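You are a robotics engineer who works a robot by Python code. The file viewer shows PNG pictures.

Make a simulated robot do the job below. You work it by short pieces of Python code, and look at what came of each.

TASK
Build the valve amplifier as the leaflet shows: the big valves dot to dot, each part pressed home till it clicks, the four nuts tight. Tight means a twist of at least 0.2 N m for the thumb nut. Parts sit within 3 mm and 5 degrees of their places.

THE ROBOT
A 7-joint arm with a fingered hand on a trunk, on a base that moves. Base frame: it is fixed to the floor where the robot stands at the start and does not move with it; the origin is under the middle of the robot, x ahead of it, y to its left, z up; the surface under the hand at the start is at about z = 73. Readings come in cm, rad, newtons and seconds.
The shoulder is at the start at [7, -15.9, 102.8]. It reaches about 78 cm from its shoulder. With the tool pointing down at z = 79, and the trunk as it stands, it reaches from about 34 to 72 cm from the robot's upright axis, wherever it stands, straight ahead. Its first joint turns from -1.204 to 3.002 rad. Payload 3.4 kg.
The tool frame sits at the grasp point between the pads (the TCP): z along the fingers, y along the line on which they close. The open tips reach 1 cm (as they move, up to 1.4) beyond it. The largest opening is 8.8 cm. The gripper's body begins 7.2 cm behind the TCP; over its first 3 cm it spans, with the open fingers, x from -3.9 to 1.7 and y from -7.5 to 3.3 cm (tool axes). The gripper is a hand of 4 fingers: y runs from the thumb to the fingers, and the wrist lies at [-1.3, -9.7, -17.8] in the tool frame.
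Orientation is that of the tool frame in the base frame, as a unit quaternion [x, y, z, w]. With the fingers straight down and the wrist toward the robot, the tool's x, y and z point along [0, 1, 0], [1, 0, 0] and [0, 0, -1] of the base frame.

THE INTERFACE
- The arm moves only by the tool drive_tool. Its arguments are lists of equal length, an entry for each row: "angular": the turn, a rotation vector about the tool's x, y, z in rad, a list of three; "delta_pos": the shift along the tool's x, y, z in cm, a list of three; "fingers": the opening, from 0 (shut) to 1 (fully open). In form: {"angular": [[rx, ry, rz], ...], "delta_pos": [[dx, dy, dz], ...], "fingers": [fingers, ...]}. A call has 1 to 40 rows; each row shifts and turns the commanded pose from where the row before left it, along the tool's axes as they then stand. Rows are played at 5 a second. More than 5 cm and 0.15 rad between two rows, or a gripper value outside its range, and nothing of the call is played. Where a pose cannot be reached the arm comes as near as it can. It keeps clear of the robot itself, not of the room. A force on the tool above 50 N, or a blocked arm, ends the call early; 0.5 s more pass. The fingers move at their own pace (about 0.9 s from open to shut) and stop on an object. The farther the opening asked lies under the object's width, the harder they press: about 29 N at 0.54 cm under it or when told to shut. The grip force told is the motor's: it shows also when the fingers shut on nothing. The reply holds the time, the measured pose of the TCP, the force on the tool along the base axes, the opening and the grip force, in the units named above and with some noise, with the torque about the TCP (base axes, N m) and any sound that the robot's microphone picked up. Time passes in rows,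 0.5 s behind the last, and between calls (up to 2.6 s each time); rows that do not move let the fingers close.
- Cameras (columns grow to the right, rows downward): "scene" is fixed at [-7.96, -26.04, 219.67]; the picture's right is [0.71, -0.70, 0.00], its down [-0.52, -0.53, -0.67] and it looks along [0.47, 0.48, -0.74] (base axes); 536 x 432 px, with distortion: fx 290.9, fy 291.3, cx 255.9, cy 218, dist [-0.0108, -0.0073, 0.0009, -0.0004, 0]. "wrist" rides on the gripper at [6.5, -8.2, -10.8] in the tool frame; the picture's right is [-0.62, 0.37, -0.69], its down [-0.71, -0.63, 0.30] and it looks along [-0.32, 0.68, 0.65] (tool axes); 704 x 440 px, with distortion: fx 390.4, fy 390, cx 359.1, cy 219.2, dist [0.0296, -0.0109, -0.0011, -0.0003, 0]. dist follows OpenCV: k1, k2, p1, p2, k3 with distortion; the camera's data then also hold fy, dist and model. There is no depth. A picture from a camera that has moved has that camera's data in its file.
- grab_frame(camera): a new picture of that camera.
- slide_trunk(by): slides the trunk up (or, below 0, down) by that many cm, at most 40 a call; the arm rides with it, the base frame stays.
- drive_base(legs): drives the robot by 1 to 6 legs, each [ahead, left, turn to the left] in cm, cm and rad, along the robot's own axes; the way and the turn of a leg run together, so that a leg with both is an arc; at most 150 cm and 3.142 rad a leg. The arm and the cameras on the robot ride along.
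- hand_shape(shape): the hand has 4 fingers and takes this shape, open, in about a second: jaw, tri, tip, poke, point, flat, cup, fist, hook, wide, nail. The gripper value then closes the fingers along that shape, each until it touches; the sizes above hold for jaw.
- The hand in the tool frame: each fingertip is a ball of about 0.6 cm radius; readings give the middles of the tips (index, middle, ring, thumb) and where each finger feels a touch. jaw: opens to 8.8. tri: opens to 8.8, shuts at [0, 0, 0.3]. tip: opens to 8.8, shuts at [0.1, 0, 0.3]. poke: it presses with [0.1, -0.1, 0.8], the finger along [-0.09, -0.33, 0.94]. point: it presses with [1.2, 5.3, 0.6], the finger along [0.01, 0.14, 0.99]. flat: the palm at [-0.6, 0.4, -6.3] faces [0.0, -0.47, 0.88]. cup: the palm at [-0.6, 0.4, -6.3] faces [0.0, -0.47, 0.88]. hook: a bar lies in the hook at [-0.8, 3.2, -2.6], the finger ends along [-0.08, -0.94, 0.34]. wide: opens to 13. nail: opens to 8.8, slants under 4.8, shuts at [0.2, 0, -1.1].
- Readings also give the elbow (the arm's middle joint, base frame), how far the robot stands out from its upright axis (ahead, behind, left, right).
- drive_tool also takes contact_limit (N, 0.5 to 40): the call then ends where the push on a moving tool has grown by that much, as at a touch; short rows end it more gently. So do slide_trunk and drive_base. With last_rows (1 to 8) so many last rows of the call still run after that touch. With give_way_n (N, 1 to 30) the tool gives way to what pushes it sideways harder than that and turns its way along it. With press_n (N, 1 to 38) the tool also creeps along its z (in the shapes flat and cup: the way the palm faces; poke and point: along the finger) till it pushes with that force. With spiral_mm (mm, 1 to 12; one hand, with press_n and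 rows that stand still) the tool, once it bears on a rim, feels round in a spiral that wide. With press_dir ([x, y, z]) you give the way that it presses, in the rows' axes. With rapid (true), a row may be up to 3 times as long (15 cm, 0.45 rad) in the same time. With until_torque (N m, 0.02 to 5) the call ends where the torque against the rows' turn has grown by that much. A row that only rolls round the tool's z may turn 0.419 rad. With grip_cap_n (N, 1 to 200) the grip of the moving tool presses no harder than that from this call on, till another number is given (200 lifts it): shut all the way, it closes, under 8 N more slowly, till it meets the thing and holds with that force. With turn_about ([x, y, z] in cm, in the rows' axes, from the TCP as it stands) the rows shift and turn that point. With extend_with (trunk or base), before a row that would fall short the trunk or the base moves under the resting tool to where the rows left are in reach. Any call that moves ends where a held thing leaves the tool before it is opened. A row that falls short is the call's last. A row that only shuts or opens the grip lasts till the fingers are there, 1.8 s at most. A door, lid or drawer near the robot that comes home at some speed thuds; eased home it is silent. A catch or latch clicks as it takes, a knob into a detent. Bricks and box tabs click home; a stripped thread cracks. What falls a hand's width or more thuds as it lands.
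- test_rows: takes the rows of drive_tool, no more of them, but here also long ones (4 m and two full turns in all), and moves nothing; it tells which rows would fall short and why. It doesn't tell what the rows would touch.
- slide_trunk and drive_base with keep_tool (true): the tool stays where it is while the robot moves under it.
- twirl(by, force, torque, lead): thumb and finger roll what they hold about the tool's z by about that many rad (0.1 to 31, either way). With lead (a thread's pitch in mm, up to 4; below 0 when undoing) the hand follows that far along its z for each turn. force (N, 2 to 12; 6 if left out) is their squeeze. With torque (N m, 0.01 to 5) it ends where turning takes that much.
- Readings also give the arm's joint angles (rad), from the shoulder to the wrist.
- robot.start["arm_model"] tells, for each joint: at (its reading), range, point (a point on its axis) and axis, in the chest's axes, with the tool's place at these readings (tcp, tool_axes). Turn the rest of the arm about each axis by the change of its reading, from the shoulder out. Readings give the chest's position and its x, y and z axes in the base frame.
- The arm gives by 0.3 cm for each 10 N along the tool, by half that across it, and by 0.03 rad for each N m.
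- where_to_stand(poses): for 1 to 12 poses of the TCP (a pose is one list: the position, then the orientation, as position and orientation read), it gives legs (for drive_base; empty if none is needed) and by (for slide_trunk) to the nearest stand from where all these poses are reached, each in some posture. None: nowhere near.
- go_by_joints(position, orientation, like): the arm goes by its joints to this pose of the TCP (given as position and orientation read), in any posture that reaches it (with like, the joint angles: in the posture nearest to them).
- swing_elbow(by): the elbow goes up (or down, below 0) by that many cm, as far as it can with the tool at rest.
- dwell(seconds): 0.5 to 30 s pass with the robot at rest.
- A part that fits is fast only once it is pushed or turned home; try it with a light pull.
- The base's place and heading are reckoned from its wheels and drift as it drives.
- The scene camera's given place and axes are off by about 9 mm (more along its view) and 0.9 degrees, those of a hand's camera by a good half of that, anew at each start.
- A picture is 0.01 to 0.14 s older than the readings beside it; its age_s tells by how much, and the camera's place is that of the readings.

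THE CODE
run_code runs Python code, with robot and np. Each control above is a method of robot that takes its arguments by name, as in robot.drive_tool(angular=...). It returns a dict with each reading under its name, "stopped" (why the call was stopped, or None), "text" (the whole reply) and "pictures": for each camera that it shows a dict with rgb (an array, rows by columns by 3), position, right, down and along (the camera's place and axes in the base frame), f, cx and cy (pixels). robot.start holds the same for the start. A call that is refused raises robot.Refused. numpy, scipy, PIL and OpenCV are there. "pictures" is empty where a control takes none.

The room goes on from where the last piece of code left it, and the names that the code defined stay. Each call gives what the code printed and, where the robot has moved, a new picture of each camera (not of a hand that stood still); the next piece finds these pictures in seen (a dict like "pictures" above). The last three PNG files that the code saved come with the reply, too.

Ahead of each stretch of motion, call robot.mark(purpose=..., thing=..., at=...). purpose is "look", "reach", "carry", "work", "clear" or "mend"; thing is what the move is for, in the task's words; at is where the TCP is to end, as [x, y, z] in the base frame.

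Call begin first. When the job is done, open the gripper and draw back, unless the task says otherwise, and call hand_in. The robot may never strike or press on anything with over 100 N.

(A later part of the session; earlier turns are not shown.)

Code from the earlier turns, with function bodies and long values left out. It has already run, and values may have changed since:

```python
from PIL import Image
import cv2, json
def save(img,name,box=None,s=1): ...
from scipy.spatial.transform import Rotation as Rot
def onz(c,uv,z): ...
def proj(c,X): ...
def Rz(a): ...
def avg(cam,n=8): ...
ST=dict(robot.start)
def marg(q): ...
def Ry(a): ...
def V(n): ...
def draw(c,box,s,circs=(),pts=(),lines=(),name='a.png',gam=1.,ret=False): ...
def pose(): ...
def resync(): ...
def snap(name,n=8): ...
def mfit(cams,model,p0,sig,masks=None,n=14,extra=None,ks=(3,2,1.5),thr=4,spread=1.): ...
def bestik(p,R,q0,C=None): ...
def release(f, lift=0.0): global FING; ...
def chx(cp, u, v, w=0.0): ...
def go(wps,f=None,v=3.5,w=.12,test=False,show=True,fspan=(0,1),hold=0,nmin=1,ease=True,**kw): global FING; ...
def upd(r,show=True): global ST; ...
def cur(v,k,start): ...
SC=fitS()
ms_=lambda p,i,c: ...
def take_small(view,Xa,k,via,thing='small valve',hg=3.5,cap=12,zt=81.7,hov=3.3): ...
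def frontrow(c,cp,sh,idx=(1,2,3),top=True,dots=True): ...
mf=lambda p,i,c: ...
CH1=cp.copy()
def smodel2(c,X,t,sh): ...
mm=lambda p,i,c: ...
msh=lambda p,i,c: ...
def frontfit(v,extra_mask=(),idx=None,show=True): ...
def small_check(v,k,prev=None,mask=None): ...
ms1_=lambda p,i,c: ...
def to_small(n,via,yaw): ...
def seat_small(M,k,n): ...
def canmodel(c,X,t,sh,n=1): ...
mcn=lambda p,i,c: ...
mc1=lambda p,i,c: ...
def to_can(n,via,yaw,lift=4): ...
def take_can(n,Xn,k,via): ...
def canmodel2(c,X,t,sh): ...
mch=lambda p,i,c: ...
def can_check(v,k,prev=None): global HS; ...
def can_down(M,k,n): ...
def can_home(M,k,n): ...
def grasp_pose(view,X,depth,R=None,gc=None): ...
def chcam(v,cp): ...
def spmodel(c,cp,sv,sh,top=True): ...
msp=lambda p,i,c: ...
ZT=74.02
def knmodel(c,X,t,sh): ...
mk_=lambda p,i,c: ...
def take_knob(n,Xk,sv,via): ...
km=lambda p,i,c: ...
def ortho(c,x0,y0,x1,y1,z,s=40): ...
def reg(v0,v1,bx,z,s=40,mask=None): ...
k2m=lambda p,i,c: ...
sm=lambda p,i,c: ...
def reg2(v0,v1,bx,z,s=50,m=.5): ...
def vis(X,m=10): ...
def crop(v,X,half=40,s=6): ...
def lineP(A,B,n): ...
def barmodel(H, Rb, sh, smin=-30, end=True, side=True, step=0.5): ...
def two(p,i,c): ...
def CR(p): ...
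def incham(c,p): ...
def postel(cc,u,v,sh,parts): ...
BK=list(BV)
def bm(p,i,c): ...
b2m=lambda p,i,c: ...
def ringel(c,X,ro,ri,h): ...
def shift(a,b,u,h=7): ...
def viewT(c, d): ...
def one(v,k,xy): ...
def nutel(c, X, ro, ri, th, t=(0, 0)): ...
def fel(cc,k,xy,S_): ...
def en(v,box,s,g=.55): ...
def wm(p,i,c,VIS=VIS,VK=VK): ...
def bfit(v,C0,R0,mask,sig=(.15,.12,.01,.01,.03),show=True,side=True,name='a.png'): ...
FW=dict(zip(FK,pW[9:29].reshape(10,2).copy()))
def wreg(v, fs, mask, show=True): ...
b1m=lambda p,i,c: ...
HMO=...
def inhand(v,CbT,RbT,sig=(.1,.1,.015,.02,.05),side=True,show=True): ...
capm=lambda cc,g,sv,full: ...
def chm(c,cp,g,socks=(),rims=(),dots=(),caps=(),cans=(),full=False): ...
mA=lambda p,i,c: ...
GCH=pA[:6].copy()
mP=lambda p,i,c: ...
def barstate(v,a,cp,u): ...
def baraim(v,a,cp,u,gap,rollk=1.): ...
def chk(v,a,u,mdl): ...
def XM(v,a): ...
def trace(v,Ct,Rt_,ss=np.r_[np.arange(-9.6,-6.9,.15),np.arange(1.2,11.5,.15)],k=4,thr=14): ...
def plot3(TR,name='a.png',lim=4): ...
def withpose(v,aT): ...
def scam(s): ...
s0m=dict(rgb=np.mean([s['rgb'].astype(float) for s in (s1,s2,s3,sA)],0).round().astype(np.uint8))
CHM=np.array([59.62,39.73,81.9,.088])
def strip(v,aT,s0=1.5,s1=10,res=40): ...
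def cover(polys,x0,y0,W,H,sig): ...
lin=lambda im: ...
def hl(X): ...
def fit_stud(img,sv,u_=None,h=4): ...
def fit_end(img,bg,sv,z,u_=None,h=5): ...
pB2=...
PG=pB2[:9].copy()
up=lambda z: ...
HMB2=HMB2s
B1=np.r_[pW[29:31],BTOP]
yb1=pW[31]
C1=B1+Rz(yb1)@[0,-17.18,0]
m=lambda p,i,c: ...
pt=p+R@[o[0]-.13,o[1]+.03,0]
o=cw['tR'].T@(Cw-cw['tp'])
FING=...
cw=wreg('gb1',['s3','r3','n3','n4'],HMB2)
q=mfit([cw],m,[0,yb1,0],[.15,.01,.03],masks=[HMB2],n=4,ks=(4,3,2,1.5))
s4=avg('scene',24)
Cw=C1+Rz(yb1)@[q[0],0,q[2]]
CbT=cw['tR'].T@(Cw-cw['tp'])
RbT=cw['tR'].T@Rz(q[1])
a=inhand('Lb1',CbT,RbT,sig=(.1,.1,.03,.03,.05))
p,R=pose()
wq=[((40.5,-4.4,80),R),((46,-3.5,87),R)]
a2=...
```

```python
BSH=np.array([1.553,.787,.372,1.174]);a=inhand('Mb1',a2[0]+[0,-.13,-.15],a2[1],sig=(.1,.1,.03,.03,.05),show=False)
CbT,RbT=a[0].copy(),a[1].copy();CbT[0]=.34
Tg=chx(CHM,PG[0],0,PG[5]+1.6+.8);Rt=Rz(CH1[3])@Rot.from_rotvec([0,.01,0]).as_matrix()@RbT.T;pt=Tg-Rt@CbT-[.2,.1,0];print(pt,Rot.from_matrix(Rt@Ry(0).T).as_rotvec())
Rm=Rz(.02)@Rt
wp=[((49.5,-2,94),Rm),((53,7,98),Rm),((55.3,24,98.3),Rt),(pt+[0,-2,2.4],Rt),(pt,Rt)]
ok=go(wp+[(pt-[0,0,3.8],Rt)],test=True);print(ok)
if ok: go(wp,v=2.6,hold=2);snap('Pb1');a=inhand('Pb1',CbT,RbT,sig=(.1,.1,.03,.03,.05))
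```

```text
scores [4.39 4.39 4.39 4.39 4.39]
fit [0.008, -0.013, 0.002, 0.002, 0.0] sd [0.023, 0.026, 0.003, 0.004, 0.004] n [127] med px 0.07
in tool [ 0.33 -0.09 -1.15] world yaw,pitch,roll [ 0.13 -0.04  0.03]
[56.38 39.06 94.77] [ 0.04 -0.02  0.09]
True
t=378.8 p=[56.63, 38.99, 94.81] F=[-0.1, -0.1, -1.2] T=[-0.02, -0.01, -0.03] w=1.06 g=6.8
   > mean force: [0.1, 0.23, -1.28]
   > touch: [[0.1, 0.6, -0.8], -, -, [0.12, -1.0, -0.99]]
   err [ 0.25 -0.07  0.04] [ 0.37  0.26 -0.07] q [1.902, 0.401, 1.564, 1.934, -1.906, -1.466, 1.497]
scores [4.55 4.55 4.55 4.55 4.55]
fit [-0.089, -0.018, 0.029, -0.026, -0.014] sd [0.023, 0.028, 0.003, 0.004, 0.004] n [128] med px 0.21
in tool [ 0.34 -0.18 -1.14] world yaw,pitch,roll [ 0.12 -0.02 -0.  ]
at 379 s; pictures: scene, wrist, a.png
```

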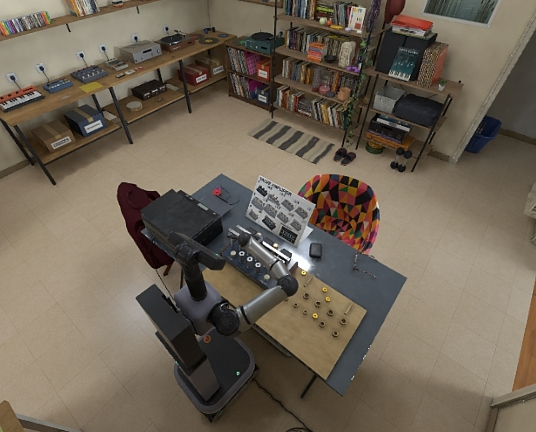

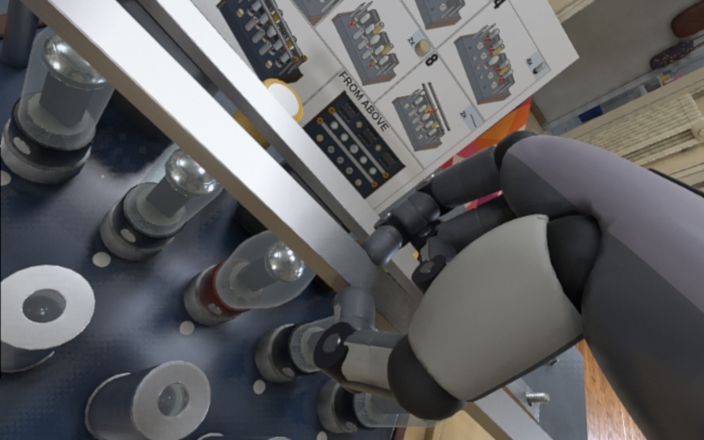

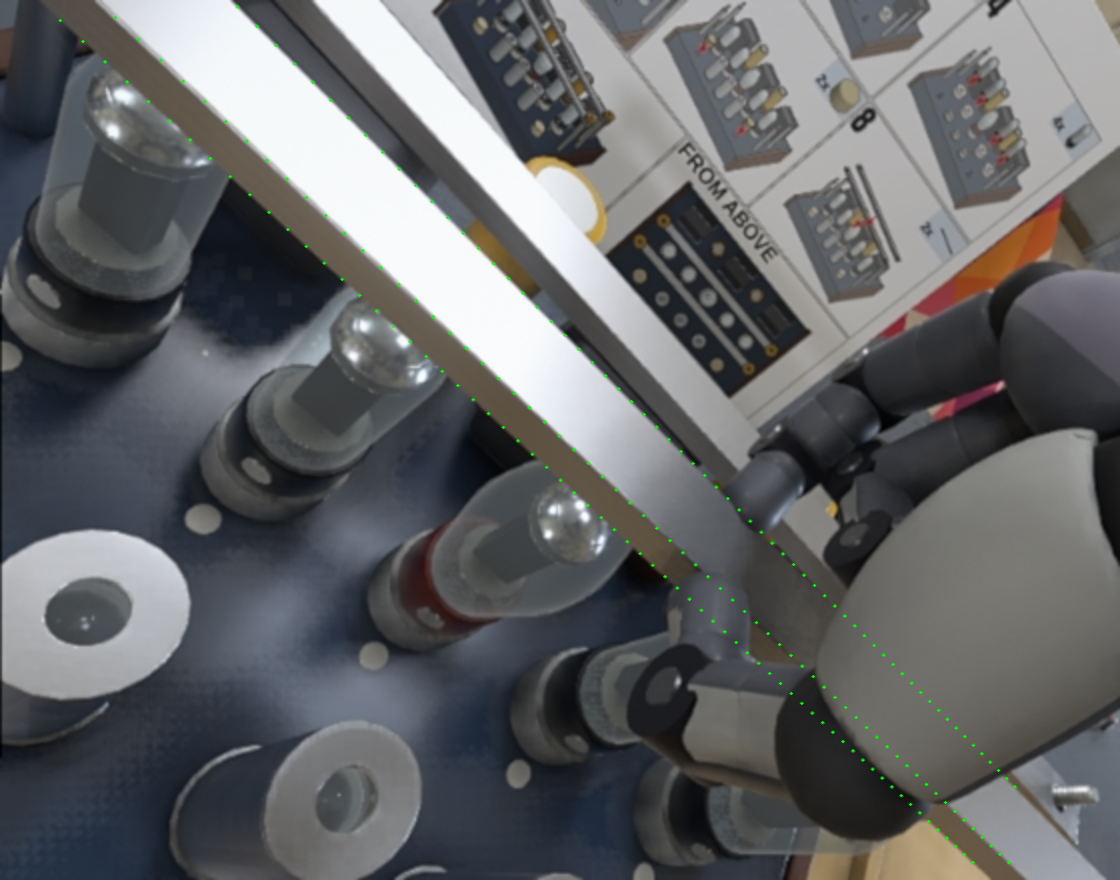

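```python
mF=lambda p,i,c:chm(c,p,GCH,rims=(1,2,3,4,5),dots=(1,2,3,4,5))
def regF(v,a,mdl=mF):
    return mfit([V(v)],mdl,np.r_[CHM,0,0],[.15,.15,.1,.002,.0015,.0015],masks=[HMB2+XM(v,a)],n=5,ks=(4,3,2,1.5))
pP=regF('Pb1',a);barstate('Pb1',a,pP,PG[0])
c=V('Pb1');R_=CR(pP)
bb=barmodel(pP[:3]+R_@[PG[1],17.18,9.63+.8],R_,BSH,smin=-35.5,end=False)[0];st_=postel(incham(c,pP),PG[1],-17.17,PG[4:9],'t')[0]@R_.T+pP[:3]
draw(c,(0,0,600,440),2.2,[mF(pP,0,c)[0],bb,st_])
```

```text
scores [6.03 6.03 6.03 6.03 6.03]
fit [59.621, 39.686, 82.015, 0.088, -0.001, 0.0] sd [0.006, 0.004, 0.013, 0.0, 0.001, 0.001] n [195] med px 0.2
hole-stud L [-0.39 -0.34  1.27] R [ 0.58 -0.32  1.89] roll -0.003
at 379 s; pictures: a.png
```

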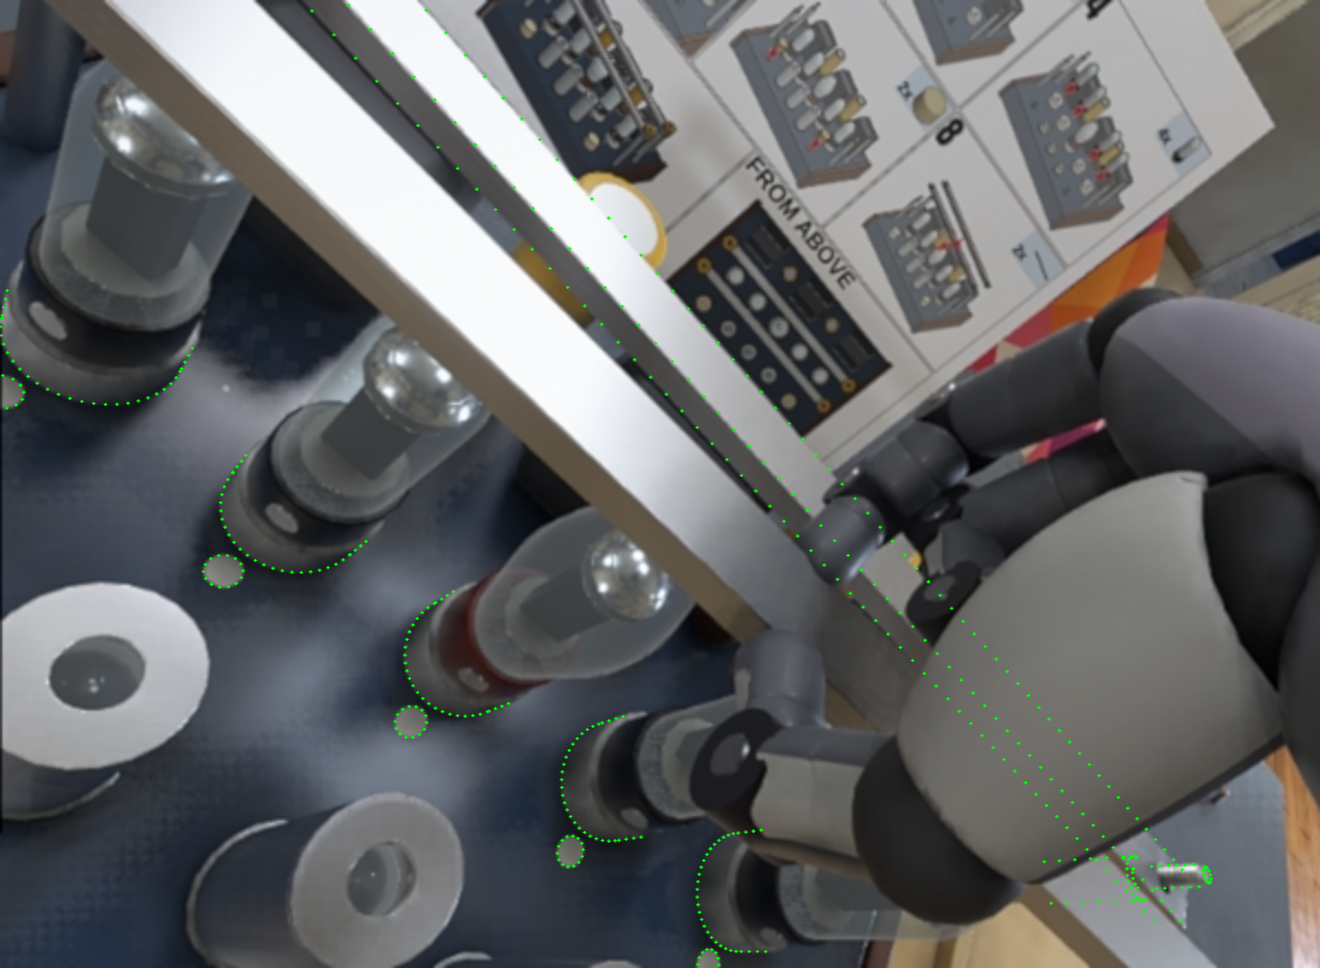

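```python
pt,Rt=baraim('Pb1',a,pP,PG[0],.35);print(pt-pose()[0],Rot.from_matrix(Rt@pose()[1].T).as_rotvec().round(4).tolist())
robot.mark(purpose='work',thing='second bar',at=(pt-[0,0,2.3]).tolist())
go([(pt+[0,0,.35],Rt),(pt,Rt)],v=.35,w=.012,hold=1);snap('Qb1')
a=inhand('Qb1',a[0],a[1],sig=(.1,.1,.03,.03,.05));pP=regF('Qb1',a);barstate('Qb1',a,pP,PG[0])
```

```text
[-0.14  0.32 -1.23] [0.0177, 0.0046, -0.0283]
t=380.3 p=[56.41, 39.16, 93.53] F=[-0.2, -0.7, -0.6] T=[0.0, -0.03, 0.0] w=1.06 g=6.9
   > touch: [[0.15, 0.61, -0.81], -, -, [0.05, -1.03, -1.03]]
   err [ 0.17 -0.22 -0.01] [-0.04 -0.18 -0.39] q [1.874, 0.393, 1.553, 1.953, -1.941, -1.477, 1.56]
scores [4.52 4.52 4.52 4.52 4.52]
fit [0.005, -0.008, 0.003, 0.003, -0.0] sd [0.022, 0.027, 0.003, 0.004, 0.004] n [129] med px 0.15
in tool [ 0.34 -0.18 -1.13] world yaw,pitch,roll [ 0.09 -0.   -0.  ]
scores [6.16 6.16 6.16 6.16 6.16]
fit [59.596, 39.786, 81.938, 0.088, -0.0, 0.0] sd [0.005, 0.004, 0.011, 0.0, 0.001, 0.001] n [205] med px 0.19
hole-stud L [-0.1  -0.09  0.19] R [-0.18 -0.08  0.3 ] roll -0.003
at 380 s; pictures: scene, wrist, a.png
```

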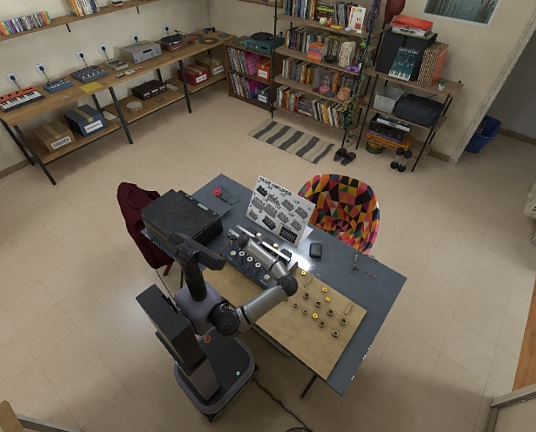

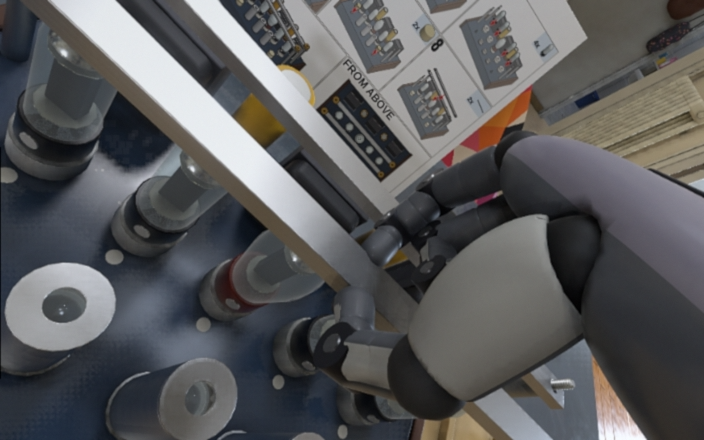

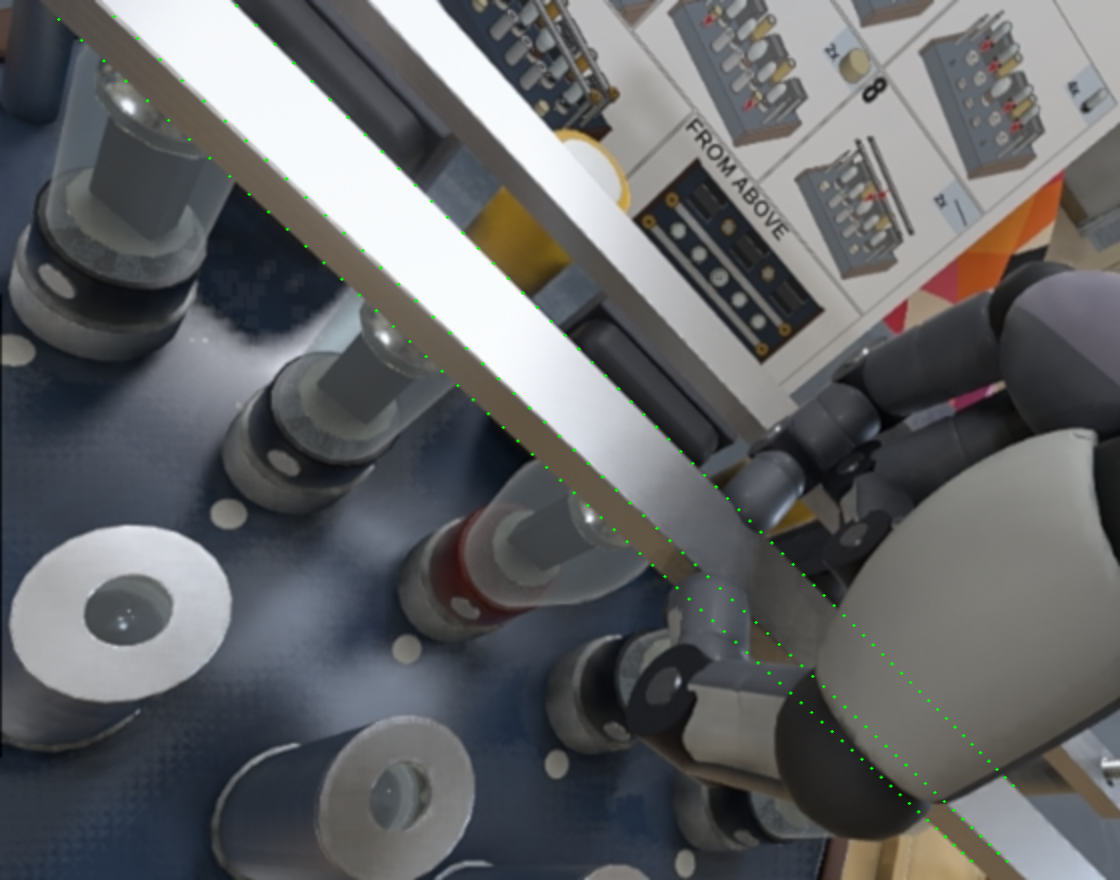

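```python
p,R=pose();d=Rz(.088)@[.15,.11,0];R2=Rz(.002)@R
go([(p+d+[0,0,-.05],R2),(p+d+[0,0,-.5],R2),(p+d+[0,0,-2.45],R2)],v=.2,ease=False,contact_limit=2.5);snap('Rb1')
a=inhand('Rb1',a[0],a[1],sig=(.1,.1,.03,.03,.05));pP=regF('Rb1',a);barstate('Rb1',a,pP,PG[0])
```

```text
t=381.9 p=[56.6, 39.08, 93.2] F=[-0.5, 0.4, -0.2] T=[-0.01, 0.0, 0.01] w=1.07 g=7.3
   > touch: [[0.09, 0.6, -0.82], -, -, [0.03, -1.03, -0.94]]
   > stopped in row 5: the force on the tool changed by as much as was asked
   err [ 0.22 -0.42  2.11] [ 0.12 -0.18 -0.51] q [1.873, 0.393, 1.545, 1.953, -1.948, -1.468, 1.564]
   (resynced)
scores [4.46 4.46 4.46 4.46 4.46]
fit [-0.004, 0.032, -0.001, 0.007, 0.0] sd [0.022, 0.027, 0.003, 0.004, 0.004] n [128] med px 0.14
in tool [ 0.34 -0.18 -1.16] world yaw,pitch,roll [ 0.08  0.   -0.  ]
scores [6.07 6.07 6.07 6.07 6.07]
fit [59.716, 39.694, 82.013, 0.086, 0.001, 0.0] sd [0.005, 0.004, 0.011, 0.0, 0.001, 0.001] n [199] med px 0.21
hole-stud L [-0.03 -0.09  0.  ] R [-0.12 -0.09 -0.14] roll -0.004
at 382 s; pictures: scene, wrist, a.png
```

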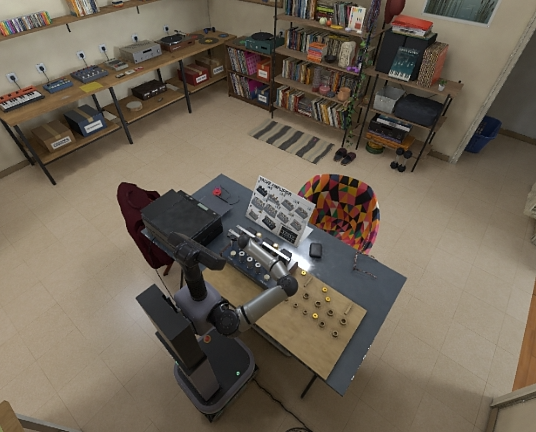

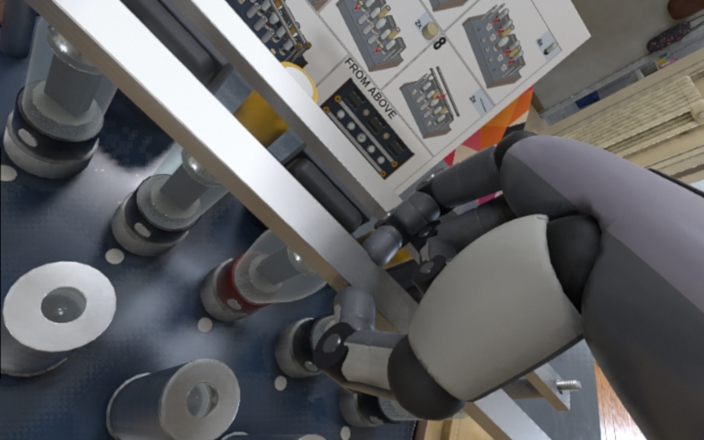

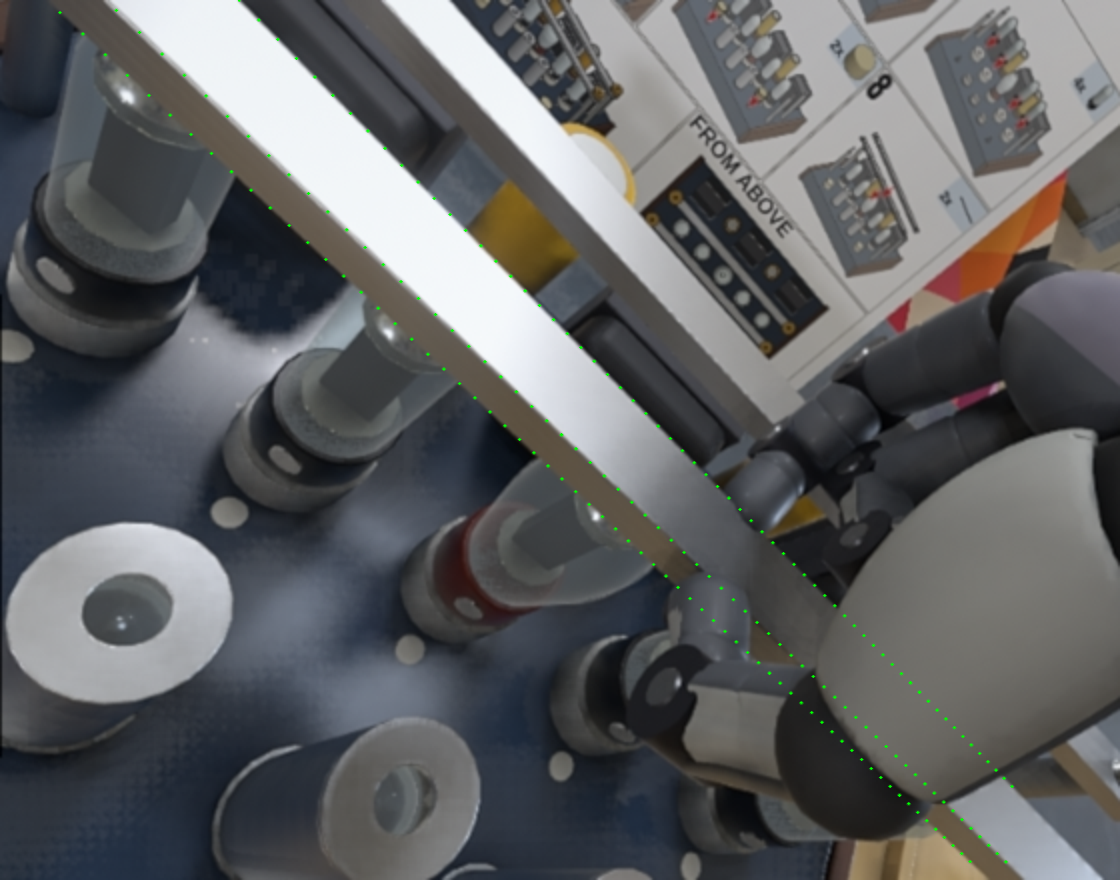

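```python
sF=avg('scene',32)
ims=[fit_end(sF['rgb'],s0m['rgb'],sv,.75,u_=PG[0]) for sv in (1,-1)]+[fit_end(sF['rgb'],s0m['rgb'],sv,-1.2) for sv in (1,-1)]
Image.fromarray((np.hstack([np.vstack(ims[:2]),np.vstack(ims[2:])])*255).astype(np.uint8)).resize((1320,660),Image.NEAREST).save('a.png')
save(sF['rgb'],'b.png',(222,212,302,282),12)
for sv in (1,-1):
    X=chx(CHM,PG[0],sv*17.18,11.62);u=proj(SC,X);print(sv,u)
    x,y=u.round().astype(int);print(s0m['rgb'][y-2:y+5,x-3:x+4].mean(-1).round().astype(int),x-3,y-2)
```

```text
1 du,dv [-0.12, -0.131] [ 0.21  0.4   0.08 -0.    0.02] rms 0.025
-1 du,dv [-1.796, -0.41] [ 1.96  1.78 -1.71  0.19  0.3 ] rms 0.157
1 du,dv [-0.149, -0.208] [ 0.28  0.39  0.14 -0.03  0.04] rms 0.044
-1 du,dv [-0.078, -0.192] [ 0.11  0.94  0.37  0.01 -0.01] rms 0.072
1 [230.59 231.09]
[[ 70  80 101  96  91  92  77]
 [ 66  92 100  99 101 106  74]
 [ 63 101 124 128 102  88  66]
 [ 80 101 107 109  99  69  68]
 [101  97 108 126  80  47  67]
 [106 104 110 123  77  46  67]
 [ 82  94  67  47  50  58  69]] 228 229
-1 [280.02 264.27]
[[ 88  56  10  18  19  20  22]
 [ 71  60   8  14  12  18  23]
 [ 80  57  43 118  45  20  25]
 [ 94  63  48 141  50  18  26]
 [ 81  50  75 139  46  17  25]
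 [ 54  46 121 173  94  36  37]
 [ 29  71  49  57  43  32  36]] 277 262
at 382 s; pictures: a.png, b.png
```

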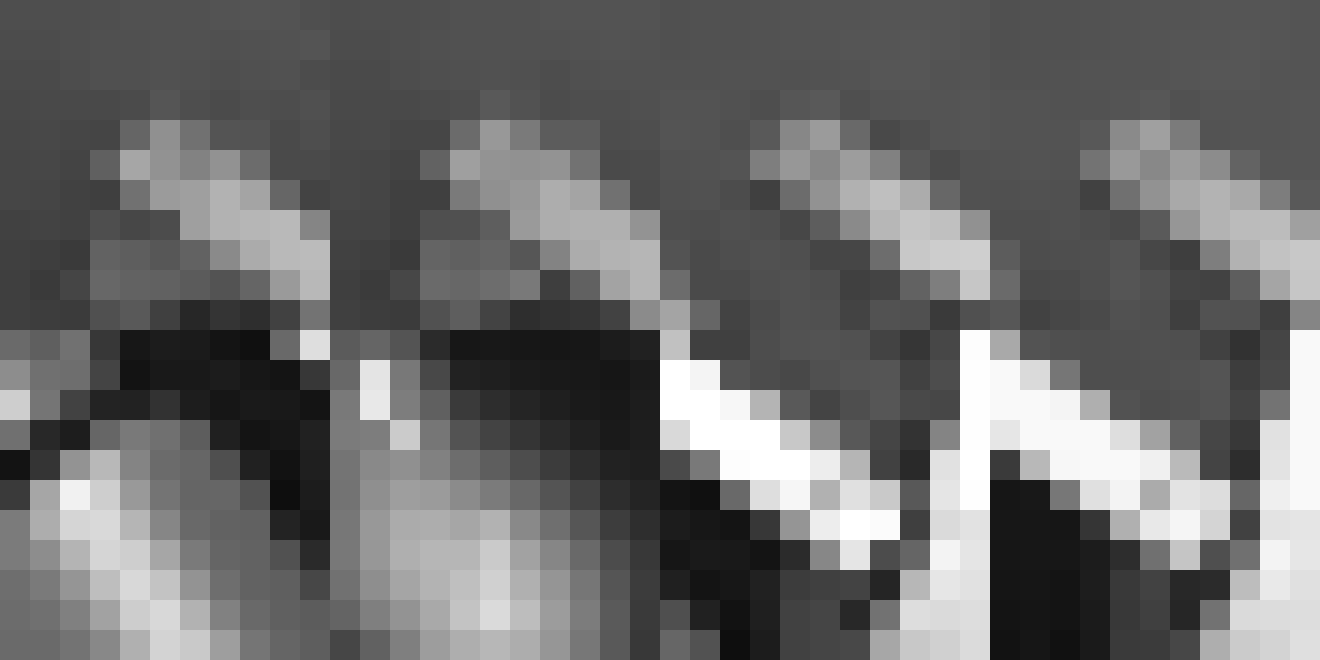

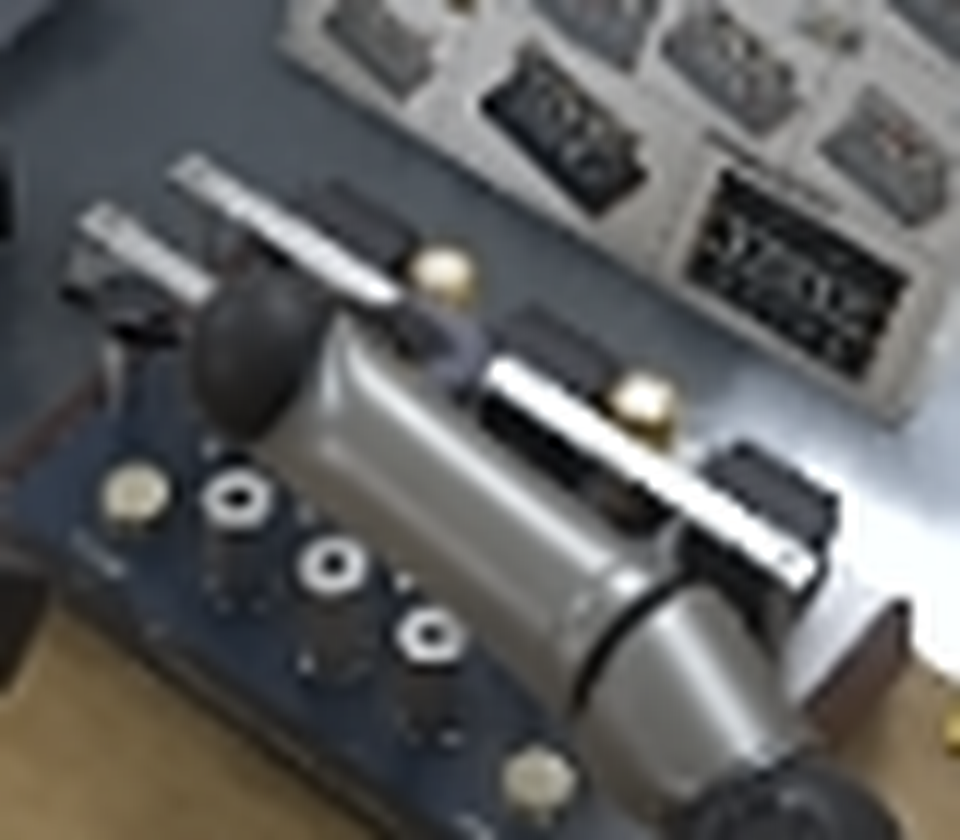

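```python
p,R=pose();d=Rz(.088)@[.08,.17,0]
go([(p+d+[0,0,-.1],R),(p+d+[0,0,-.3],R)],v=.08,ease=False,hold=2);snap('Sb1')
a=inhand('Sb1',a[0],a[1],sig=(.1,.1,.03,.03,.05),show=False);pP=regF('Sb1',a);barstate('Sb1',a,pP,PG[0])
```

```text
t=383.6 p=[56.73, 39.45, 92.9] F=[0.5, -1.1, -1.3] T=[0.01, 0.0, -0.01] w=1.06 g=7.4
   > mean force: [0.43, -0.19, -0.76]
   > touch: [[0.11, 0.6, -0.85], -, -, [0.02, -1.0, -1.08]]
   err [0.07 0.19 0.  ] [-0.  0.  0.] q [1.869, 0.382, 1.538, 1.948, -1.953, -1.464, 1.571]
scores [4.51 4.51 4.51 4.51 4.51]
fit [-0.013, -0.001, 0.001, -0.014, 0.001] sd [0.022, 0.028, 0.003, 0.004, 0.004] n [128] med px 0.17
in tool [ 0.34 -0.19 -1.16] world yaw,pitch,roll [ 0.08 -0.01 -0.  ]
scores [6.09 6.09 6.09 6.09 6.09]
fit [59.508, 39.602, 81.94, 0.086, 0.0, 0.0] sd [0.005, 0.004, 0.011, 0.0, 0.001, 0.001] n [202] med px 0.21
hole-stud L [ 0.03  0.17 -0.48] R [-0.03  0.18 -0.15] roll -0.002
at 384 s; pictures: scene, wrist
```

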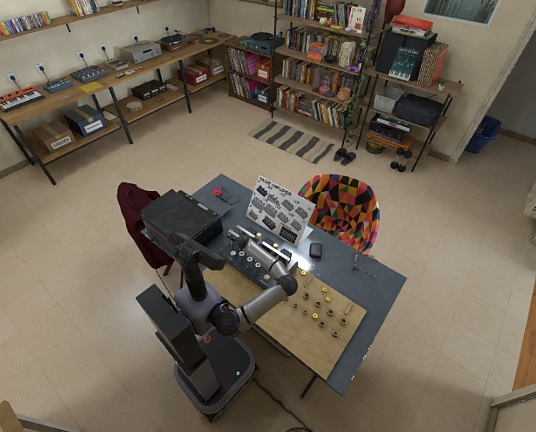

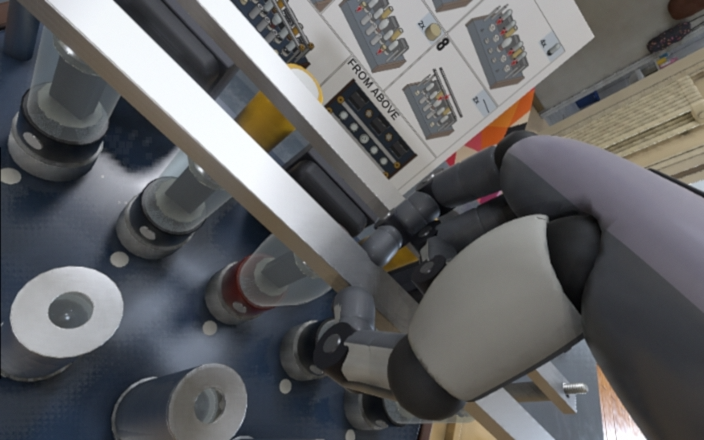

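```python
p,R=pose();d=Rz(.088)@[.0,-.06,0]
go([(p+d+[0,0,-.45],R)],v=.12,ease=False,hold=1);snap('Tb1')
a=inhand('Tb1',a[0],a[1],sig=(.1,.1,.03,.03,.05),show=False);pP=regF('Tb1',a);barstate('Tb1',a,pP,PG[0])
```

```text
t=384.7 p=[56.67, 39.38, 92.48] F=[-1.0, -0.3, 0.3] T=[0.0, -0.01, 0.02] w=1.06 g=6.7
   > touch: [[0.11, 0.58, -0.82], -, -, [0.01, -0.96, -0.98]]
   err [-0.    0.18  0.03] [-0.16 -0.   -0.  ] q [1.864, 0.382, 1.529, 1.946, -1.962, -1.457, 1.573]
scores [4.36 4.36 4.36 4.36 4.36]
fit [0.005, -0.015, 0.004, -0.005, -0.001] sd [0.023, 0.028, 0.003, 0.004, 0.004] n [127] med px 0.21
in tool [ 0.34 -0.19 -1.15] world yaw,pitch,roll [ 0.09 -0.02 -0.  ]
scores [6.06 6.06 6.06 6.06 6.06]
fit [59.621, 39.761, 81.898, 0.089, -0.0, 0.0] sd [0.005, 0.004, 0.01, 0.0, 0.001, 0.001] n [196] med px 0.18
hole-stud L [ 0.08  0.17 -0.99] R [ 0.15  0.17 -0.46] roll -0.003
at 385 s; pictures: scene, wrist
```

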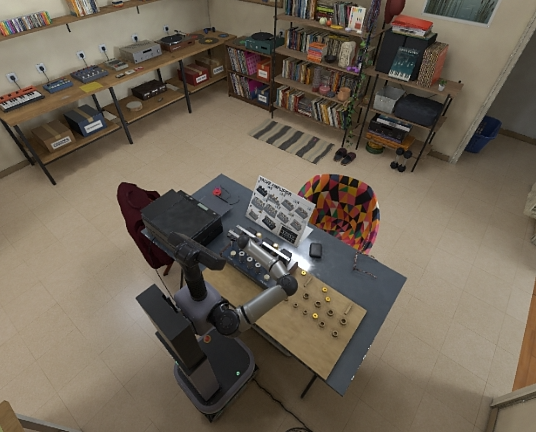

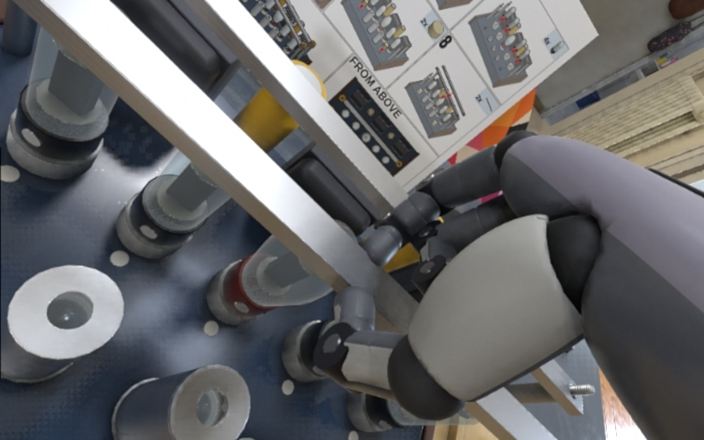

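```python
p,R=pose();d=Rz(.088)@[-.06,-.05,0]
go([(p+d+[0,0,-1.65],R)],v=.25,ease=False,contact_limit=4);snap('Ub1')
a=inhand('Ub1',a[0],a[1],sig=(.1,.1,.03,.03,.05),show=False);pP=regF('Ub1',a);barstate('Ub1',a,pP,PG[0])
```

```text
t=386.9 p=[56.58, 39.37, 91.15] F=[-0.1, -0.6, -0.3] T=[0.02, -0.01, 0.03] w=1.05 g=6.9
   > touch: [[0.0, 0.54, -0.76], -, -, [0.01, -1.01, -0.95]]
   > stopped in row 7: the force on the tool changed by as much as was asked
   err [-0.03  0.23  0.35] [-0. -0.  0.] q [1.852, 0.386, 1.501, 1.963, -1.99, -1.438, 1.597]
   (resynced)
scores [4.34 4.34 4.34 4.34 4.34]
fit [0.011, 0.032, 0.001, 0.019, -0.006] sd [0.022, 0.027, 0.003, 0.004, 0.004] n [127] med px 0.19
in tool [ 0.34 -0.18 -1.18] world yaw,pitch,roll [ 0.09  0.   -0.01]
scores [6.13 6.13 6.13 6.13 6.13]
fit [59.527, 39.677, 81.898, 0.088, -0.0, 0.0] sd [0.005, 0.004, 0.009, 0.0, 0.001, 0.001] n [199] med px 0.19
hole-stud L [-0.05  0.12 -2.01] R [ 0.07  0.12 -2.16] roll -0.01
at 387 s; pictures: scene, wrist
```

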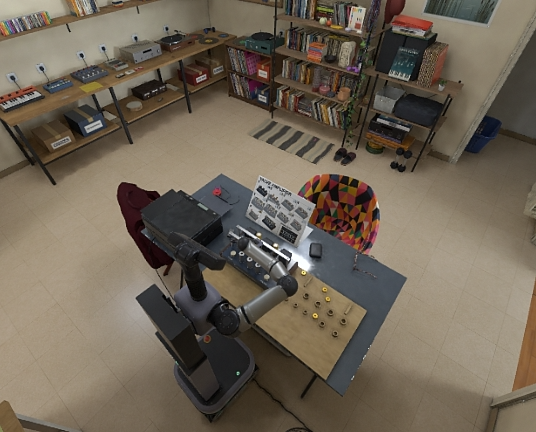

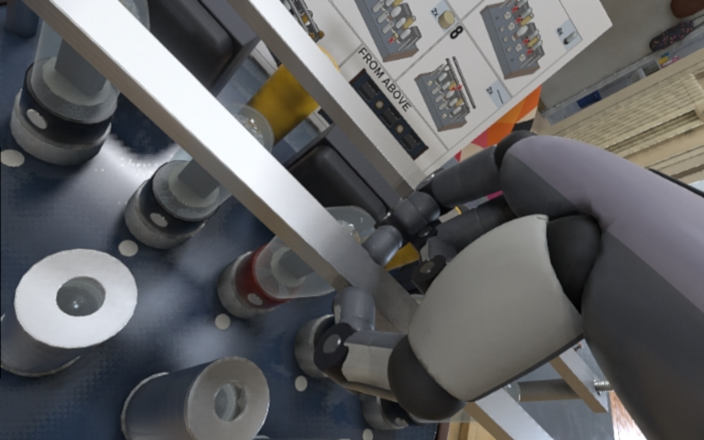

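```python
i=BK.index('Rv5');c=V('Rv5');cp=pB2[9+6*i:15+6*i];cc=incham(c,cp);out=[]
for u_ in (PG[0],PG[1]):
    o=cc['position']-[u_,17.19,0];a0_=np.arctan2(o[1],o[0]);hs=np.arange(9.6,11.7,.005);an=a0_+np.linspace(-1.2,1.2,120)
    G=np.array(np.meshgrid(hs,an)).reshape(2,-1).T;u=proj(cc,np.c_[u_+.286*np.cos(G[:,1]),17.19+.286*np.sin(G[:,1]),G[:,0]]).astype(np.float32).reshape(len(an),len(hs),2)
    im=cv2.remap(c['rgb'],u[...,0],u[...,1],cv2.INTER_CUBIC);out.append(im)
    g=im.mean(2)[15:105,40:370];g=g-cv2.GaussianBlur(g,(0,0),25);F_=np.abs(np.fft.rfft(g*np.hanning(g.shape[1]),8192,axis=1)).mean(0);fr=np.fft.rfftfreq(8192,.005);k=(fr>4)&(fr<20);print('pitch cm',1/fr[k][np.argmax(F_[k])])
Image.fromarray(np.vstack(out)).resize((1260,720),Image.BICUBIC).save('a.png')
print([ (j['range']) for j in robot.start['arm_model']['joints']] if 'joints' in robot.start['arm_model'] else robot.start['arm_model'])
```

```text
pitch cm 0.09990243902439025
pitch cm 0.09941747572815535
{'at': [2.45899, 0.0466, 1.43484, 1.40516, 1.83085, 1.49138, -1.81008], 'range': [[-1.15192, 2.96706], [-0.40143, 2.56563], [-2.56563, 2.56563], [0.03491, 2.51327], [-2.86234, 2.86234], [-2.00713, 2.00713], [-3.00197, 3.00197]], 'point': [[6.95, -9.18, 0.03], [6.95, -15.85, 0.04], [12.24, -16.23, 6.54], [24.95, -14.32, 21.58], [28.87, -5.85, 24.53], [33.57, 13.39, 26.09], [36.88, 13.39, 21.7]], 'axis': [[0.0, -1.0, 0.0003], [0.7762, -0.0002, -0.6304], [0.6298, -0.0464, 0.7754], [-0.7651, 0.1357, 0.6295], [0.2364, 0.9685, 0.0786], [-0.7756, 0.2368, -0.5851], [0.6022, -0.0003, -0.7983]], 'slides': [False, False, False, False, False, False, False], 'tcp': [43.27, 14.65, 8.31], 'tool_axes': [[0.0, 1.0, -0.0004], [1.0, 0.0, 0.0005], [0.0005, -0.0004, -1.0]]}
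at 387 s; pictures: a.png
```

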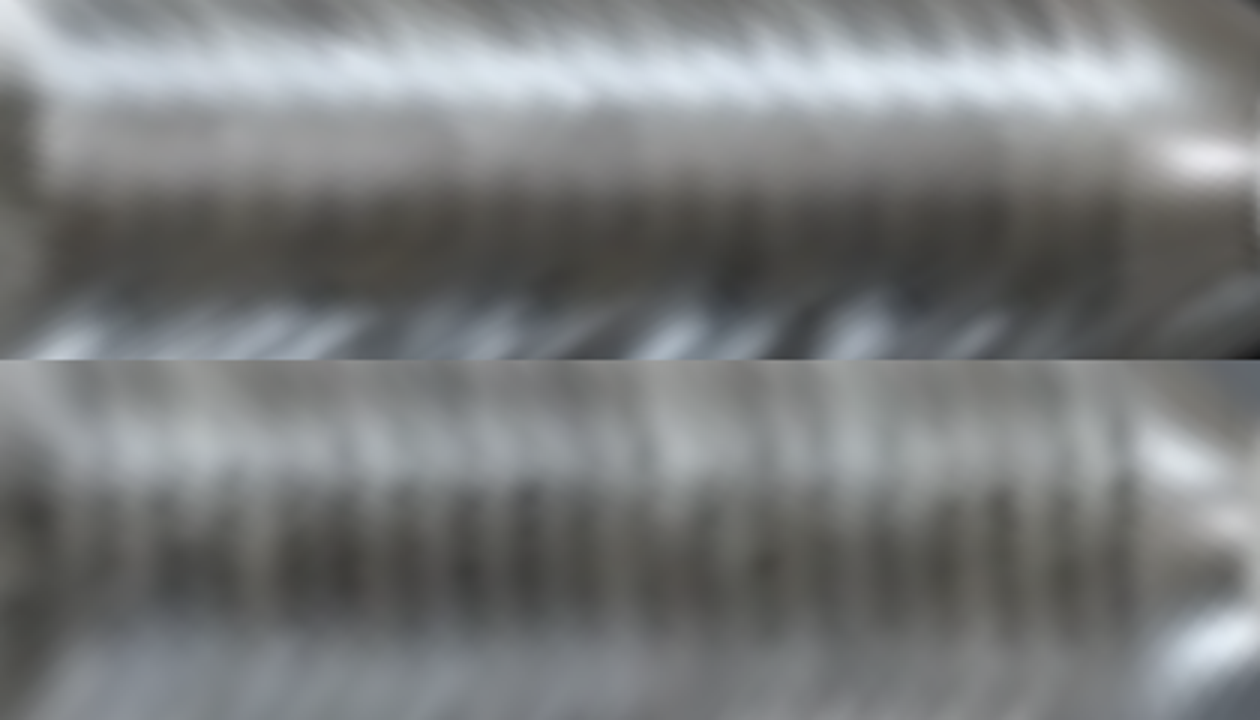

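```python
q0=np.array(ST['joint angles']);STUD={'RB':(PG[1],-17.17),'LB':(PG[1],17.19),'LF':(PG[0],17.19),'RF':(PG[0],-17.17)}
for k,(u_,v_) in STUD.items():
    X=chx(CHM,u_,v_,11.8);print(k,X.round(1),[(y,round(marg(bestik(X,Ry(y),q0)[0]),2)) for y in (-.3,.1,.5,.7,.9,1.2)])
for k in ('n1','n2','n3','n4'):
    X=np.r_[FW[k],75.3];print(k,X.round(1),[(y,round(marg(bestik(X,Ry(y),q0)[0]),2),round(bestik(X,Ry(y),q0)[1],1)) for y in (.1,.4,.7,.9)])
p,R=pose();N1=np.r_[FW['n1'],75.35];Rn=Ry(.75)
wp=[(p+[0,0,3],R),(p+[1,-1.5,6.5],Ry(.12)),((64,25,98.5),Ry(.5)),((71,16.3,96),Rn),((N1[0],N1[1]-.3,88),Rn),((N1[0],N1[1],80.5),Rn)]
print(go(wp+[(N1,Rn)],test=True))
```

```text
RB [64.1 22.9 93.7] [(-0.3, np.float64(0.67)), (0.1, np.float64(0.64)), (0.5, np.float64(0.7)), (0.7, np.float64(0.76)), (0.9, np.float64(0.83)), (1.2, np.float64(0.96))]
LB [61.1 57.1 93.7] [(-0.3, np.float64(0.0)), (0.1, np.float64(0.06)), (0.5, np.float64(0.19)), (0.7, np.float64(0.23)), (0.9, np.float64(0.25)), (1.2, np.float64(0.24))]
LF [54.9 56.6 93.7] [(-0.3, np.float64(0.0)), (0.1, np.float64(0.13)), (0.5, np.float64(0.27)), (0.7, np.float64(0.32)), (0.9, np.float64(0.35)), (1.2, np.float64(0.37))]
RF [57.9 22.3 93.7] [(-0.3, np.float64(0.41)), (0.1, np.float64(0.37)), (0.5, np.float64(0.43)), (0.7, np.float64(0.48)), (0.9, np.float64(0.55)), (1.2, np.float64(0.67))]
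n1 [72.9 16.6 75.3] [(0.1, np.float64(0.91), np.float64(0.0)), (0.4, np.float64(1.14), np.float64(0.0)), (0.7, np.float64(1.12), np.float64(0.0)), (0.9, np.float64(1.07), np.float64(0.0))]
n2 [72.6  1.7 75.3] [(0.1, np.float64(1.21), np.float64(0.0)), (0.4, np.float64(1.13), np.float64(0.0)), (0.7, np.float64(0.92), np.float64(0.0)), (0.9, np.float64(0.72), np.float64(0.0))]
n3 [69.2 -2.8 75.3] [(0.1, np.float64(1.12), np.float64(0.0)), (0.4, np.float64(1.22), np.float64(0.0)), (0.7, np.float64(1.02), np.float64(0.0)), (0.9, np.float64(0.84), np.float64(0.0))]
n4 [57.1 -3.5 75.3] [(0.1, np.float64(0.6), np.float64(0.0)), (0.4, np.float64(0.71), np.float64(0.0)), (0.7, np.float64(0.85), np.float64(0.0)), (0.9, np.float64(0.95), np.float64(0.0))]
True
at 387 s; pictures: scene, wrist
```

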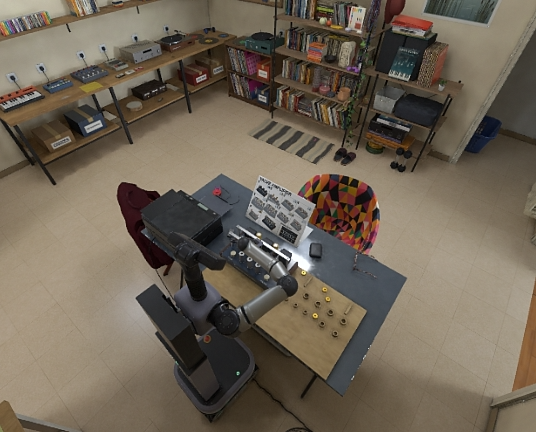

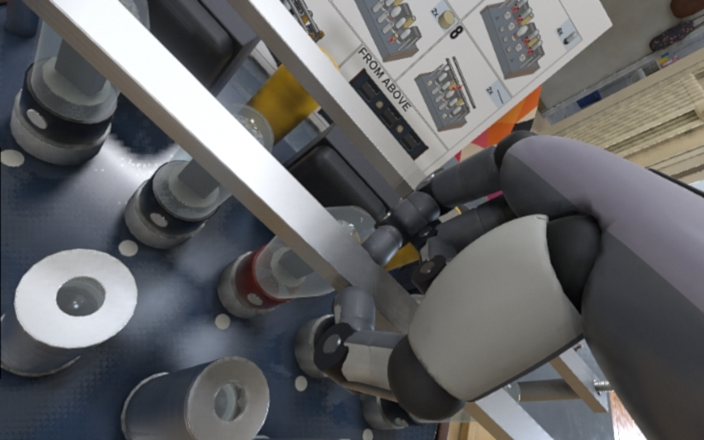

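```python
robot.mark(purpose='clear',thing='second bar',at=(p+[0,0,6]).tolist())
release(.3)
robot.mark(purpose='reach',thing='thumb nut',at=N1.tolist())
go(wp,v=3.6,w=.12)
r=robot.hand_shape(shape='tip');upd(r);FING=1.;print(r['fingertips']);snap('Hn1')
```

```text
t=388.5 p=[56.57, 39.38, 91.18] F=[-0.2, -0.3, -0.1] T=[0.02, 0.01, 0.01] w=2.64 g=0.0
   > mean force: [0.16, -0.16, -0.03]
t=392.1 p=[73.23, 16.45, 80.29] F=[-0.1, 0.3, 0.3] T=[-0.02, -0.02, 0.0] w=2.64 g=0.0
   err [ 0.29 -0.1  -0.21] [0.12 0.57 0.36] q [1.436, 0.756, 1.649, 1.236, -1.45, -0.915, -0.344]
t=393.0 p=[73.23, 16.44, 80.31] F=[-0.8, 0.5, -0.3] T=[-0.03, -0.05, 0.0] w=8.35 g=0.0
[[0.03, 4.92, 0.13], [-0.64, -0.37, -3.97], [-2.08, -0.6, -4.64], [0.07, -4.8, 0.22]]
at 393 s; pictures: scene, wrist
```

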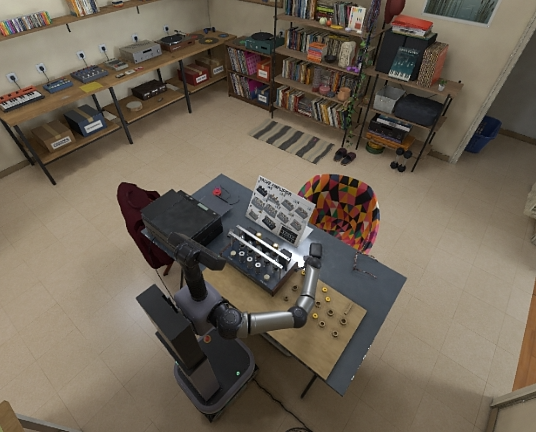

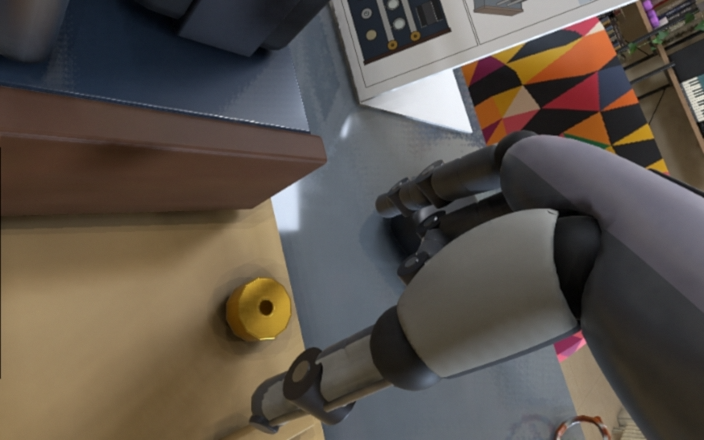

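```python
c=V('Hn1');X=onz(c,[266,307],ZT+1.42);print(X)
nm_=lambda p,i,c:nutel(c,np.r_[p[:2],p[2]],p[3],p[4],p[5])
qn=mfit([c],nm_,np.r_[X,1.3,.27,1.],[.1,.1,.02,.05,.05,.1],n=4)
Image.fromarray(np.hstack([draw(c,(215,265,305,355),7,[nm_(qn,0,c)[0]],ret=True),draw(c,(215,265,305,355),7,ret=True,gam=.7)])).save('a.png')
im=ortho(c,X[0]-2,X[1]-2,X[0]+2,X[1]+2,ZT+1.42,150);Image.fromarray(im).save('b.png')
```

```text
[72.68 16.52 75.44]
scores [6.44 6.44 6.44 6.44]
fit [72.683, 16.513, 75.44, 1.304, 0.324, 1.068] sd [0.011, 0.005, 0.013, 0.005, 0.007, 0.027] n [50] med px 0.27
at 393 s; pictures: a.png, b.png
```

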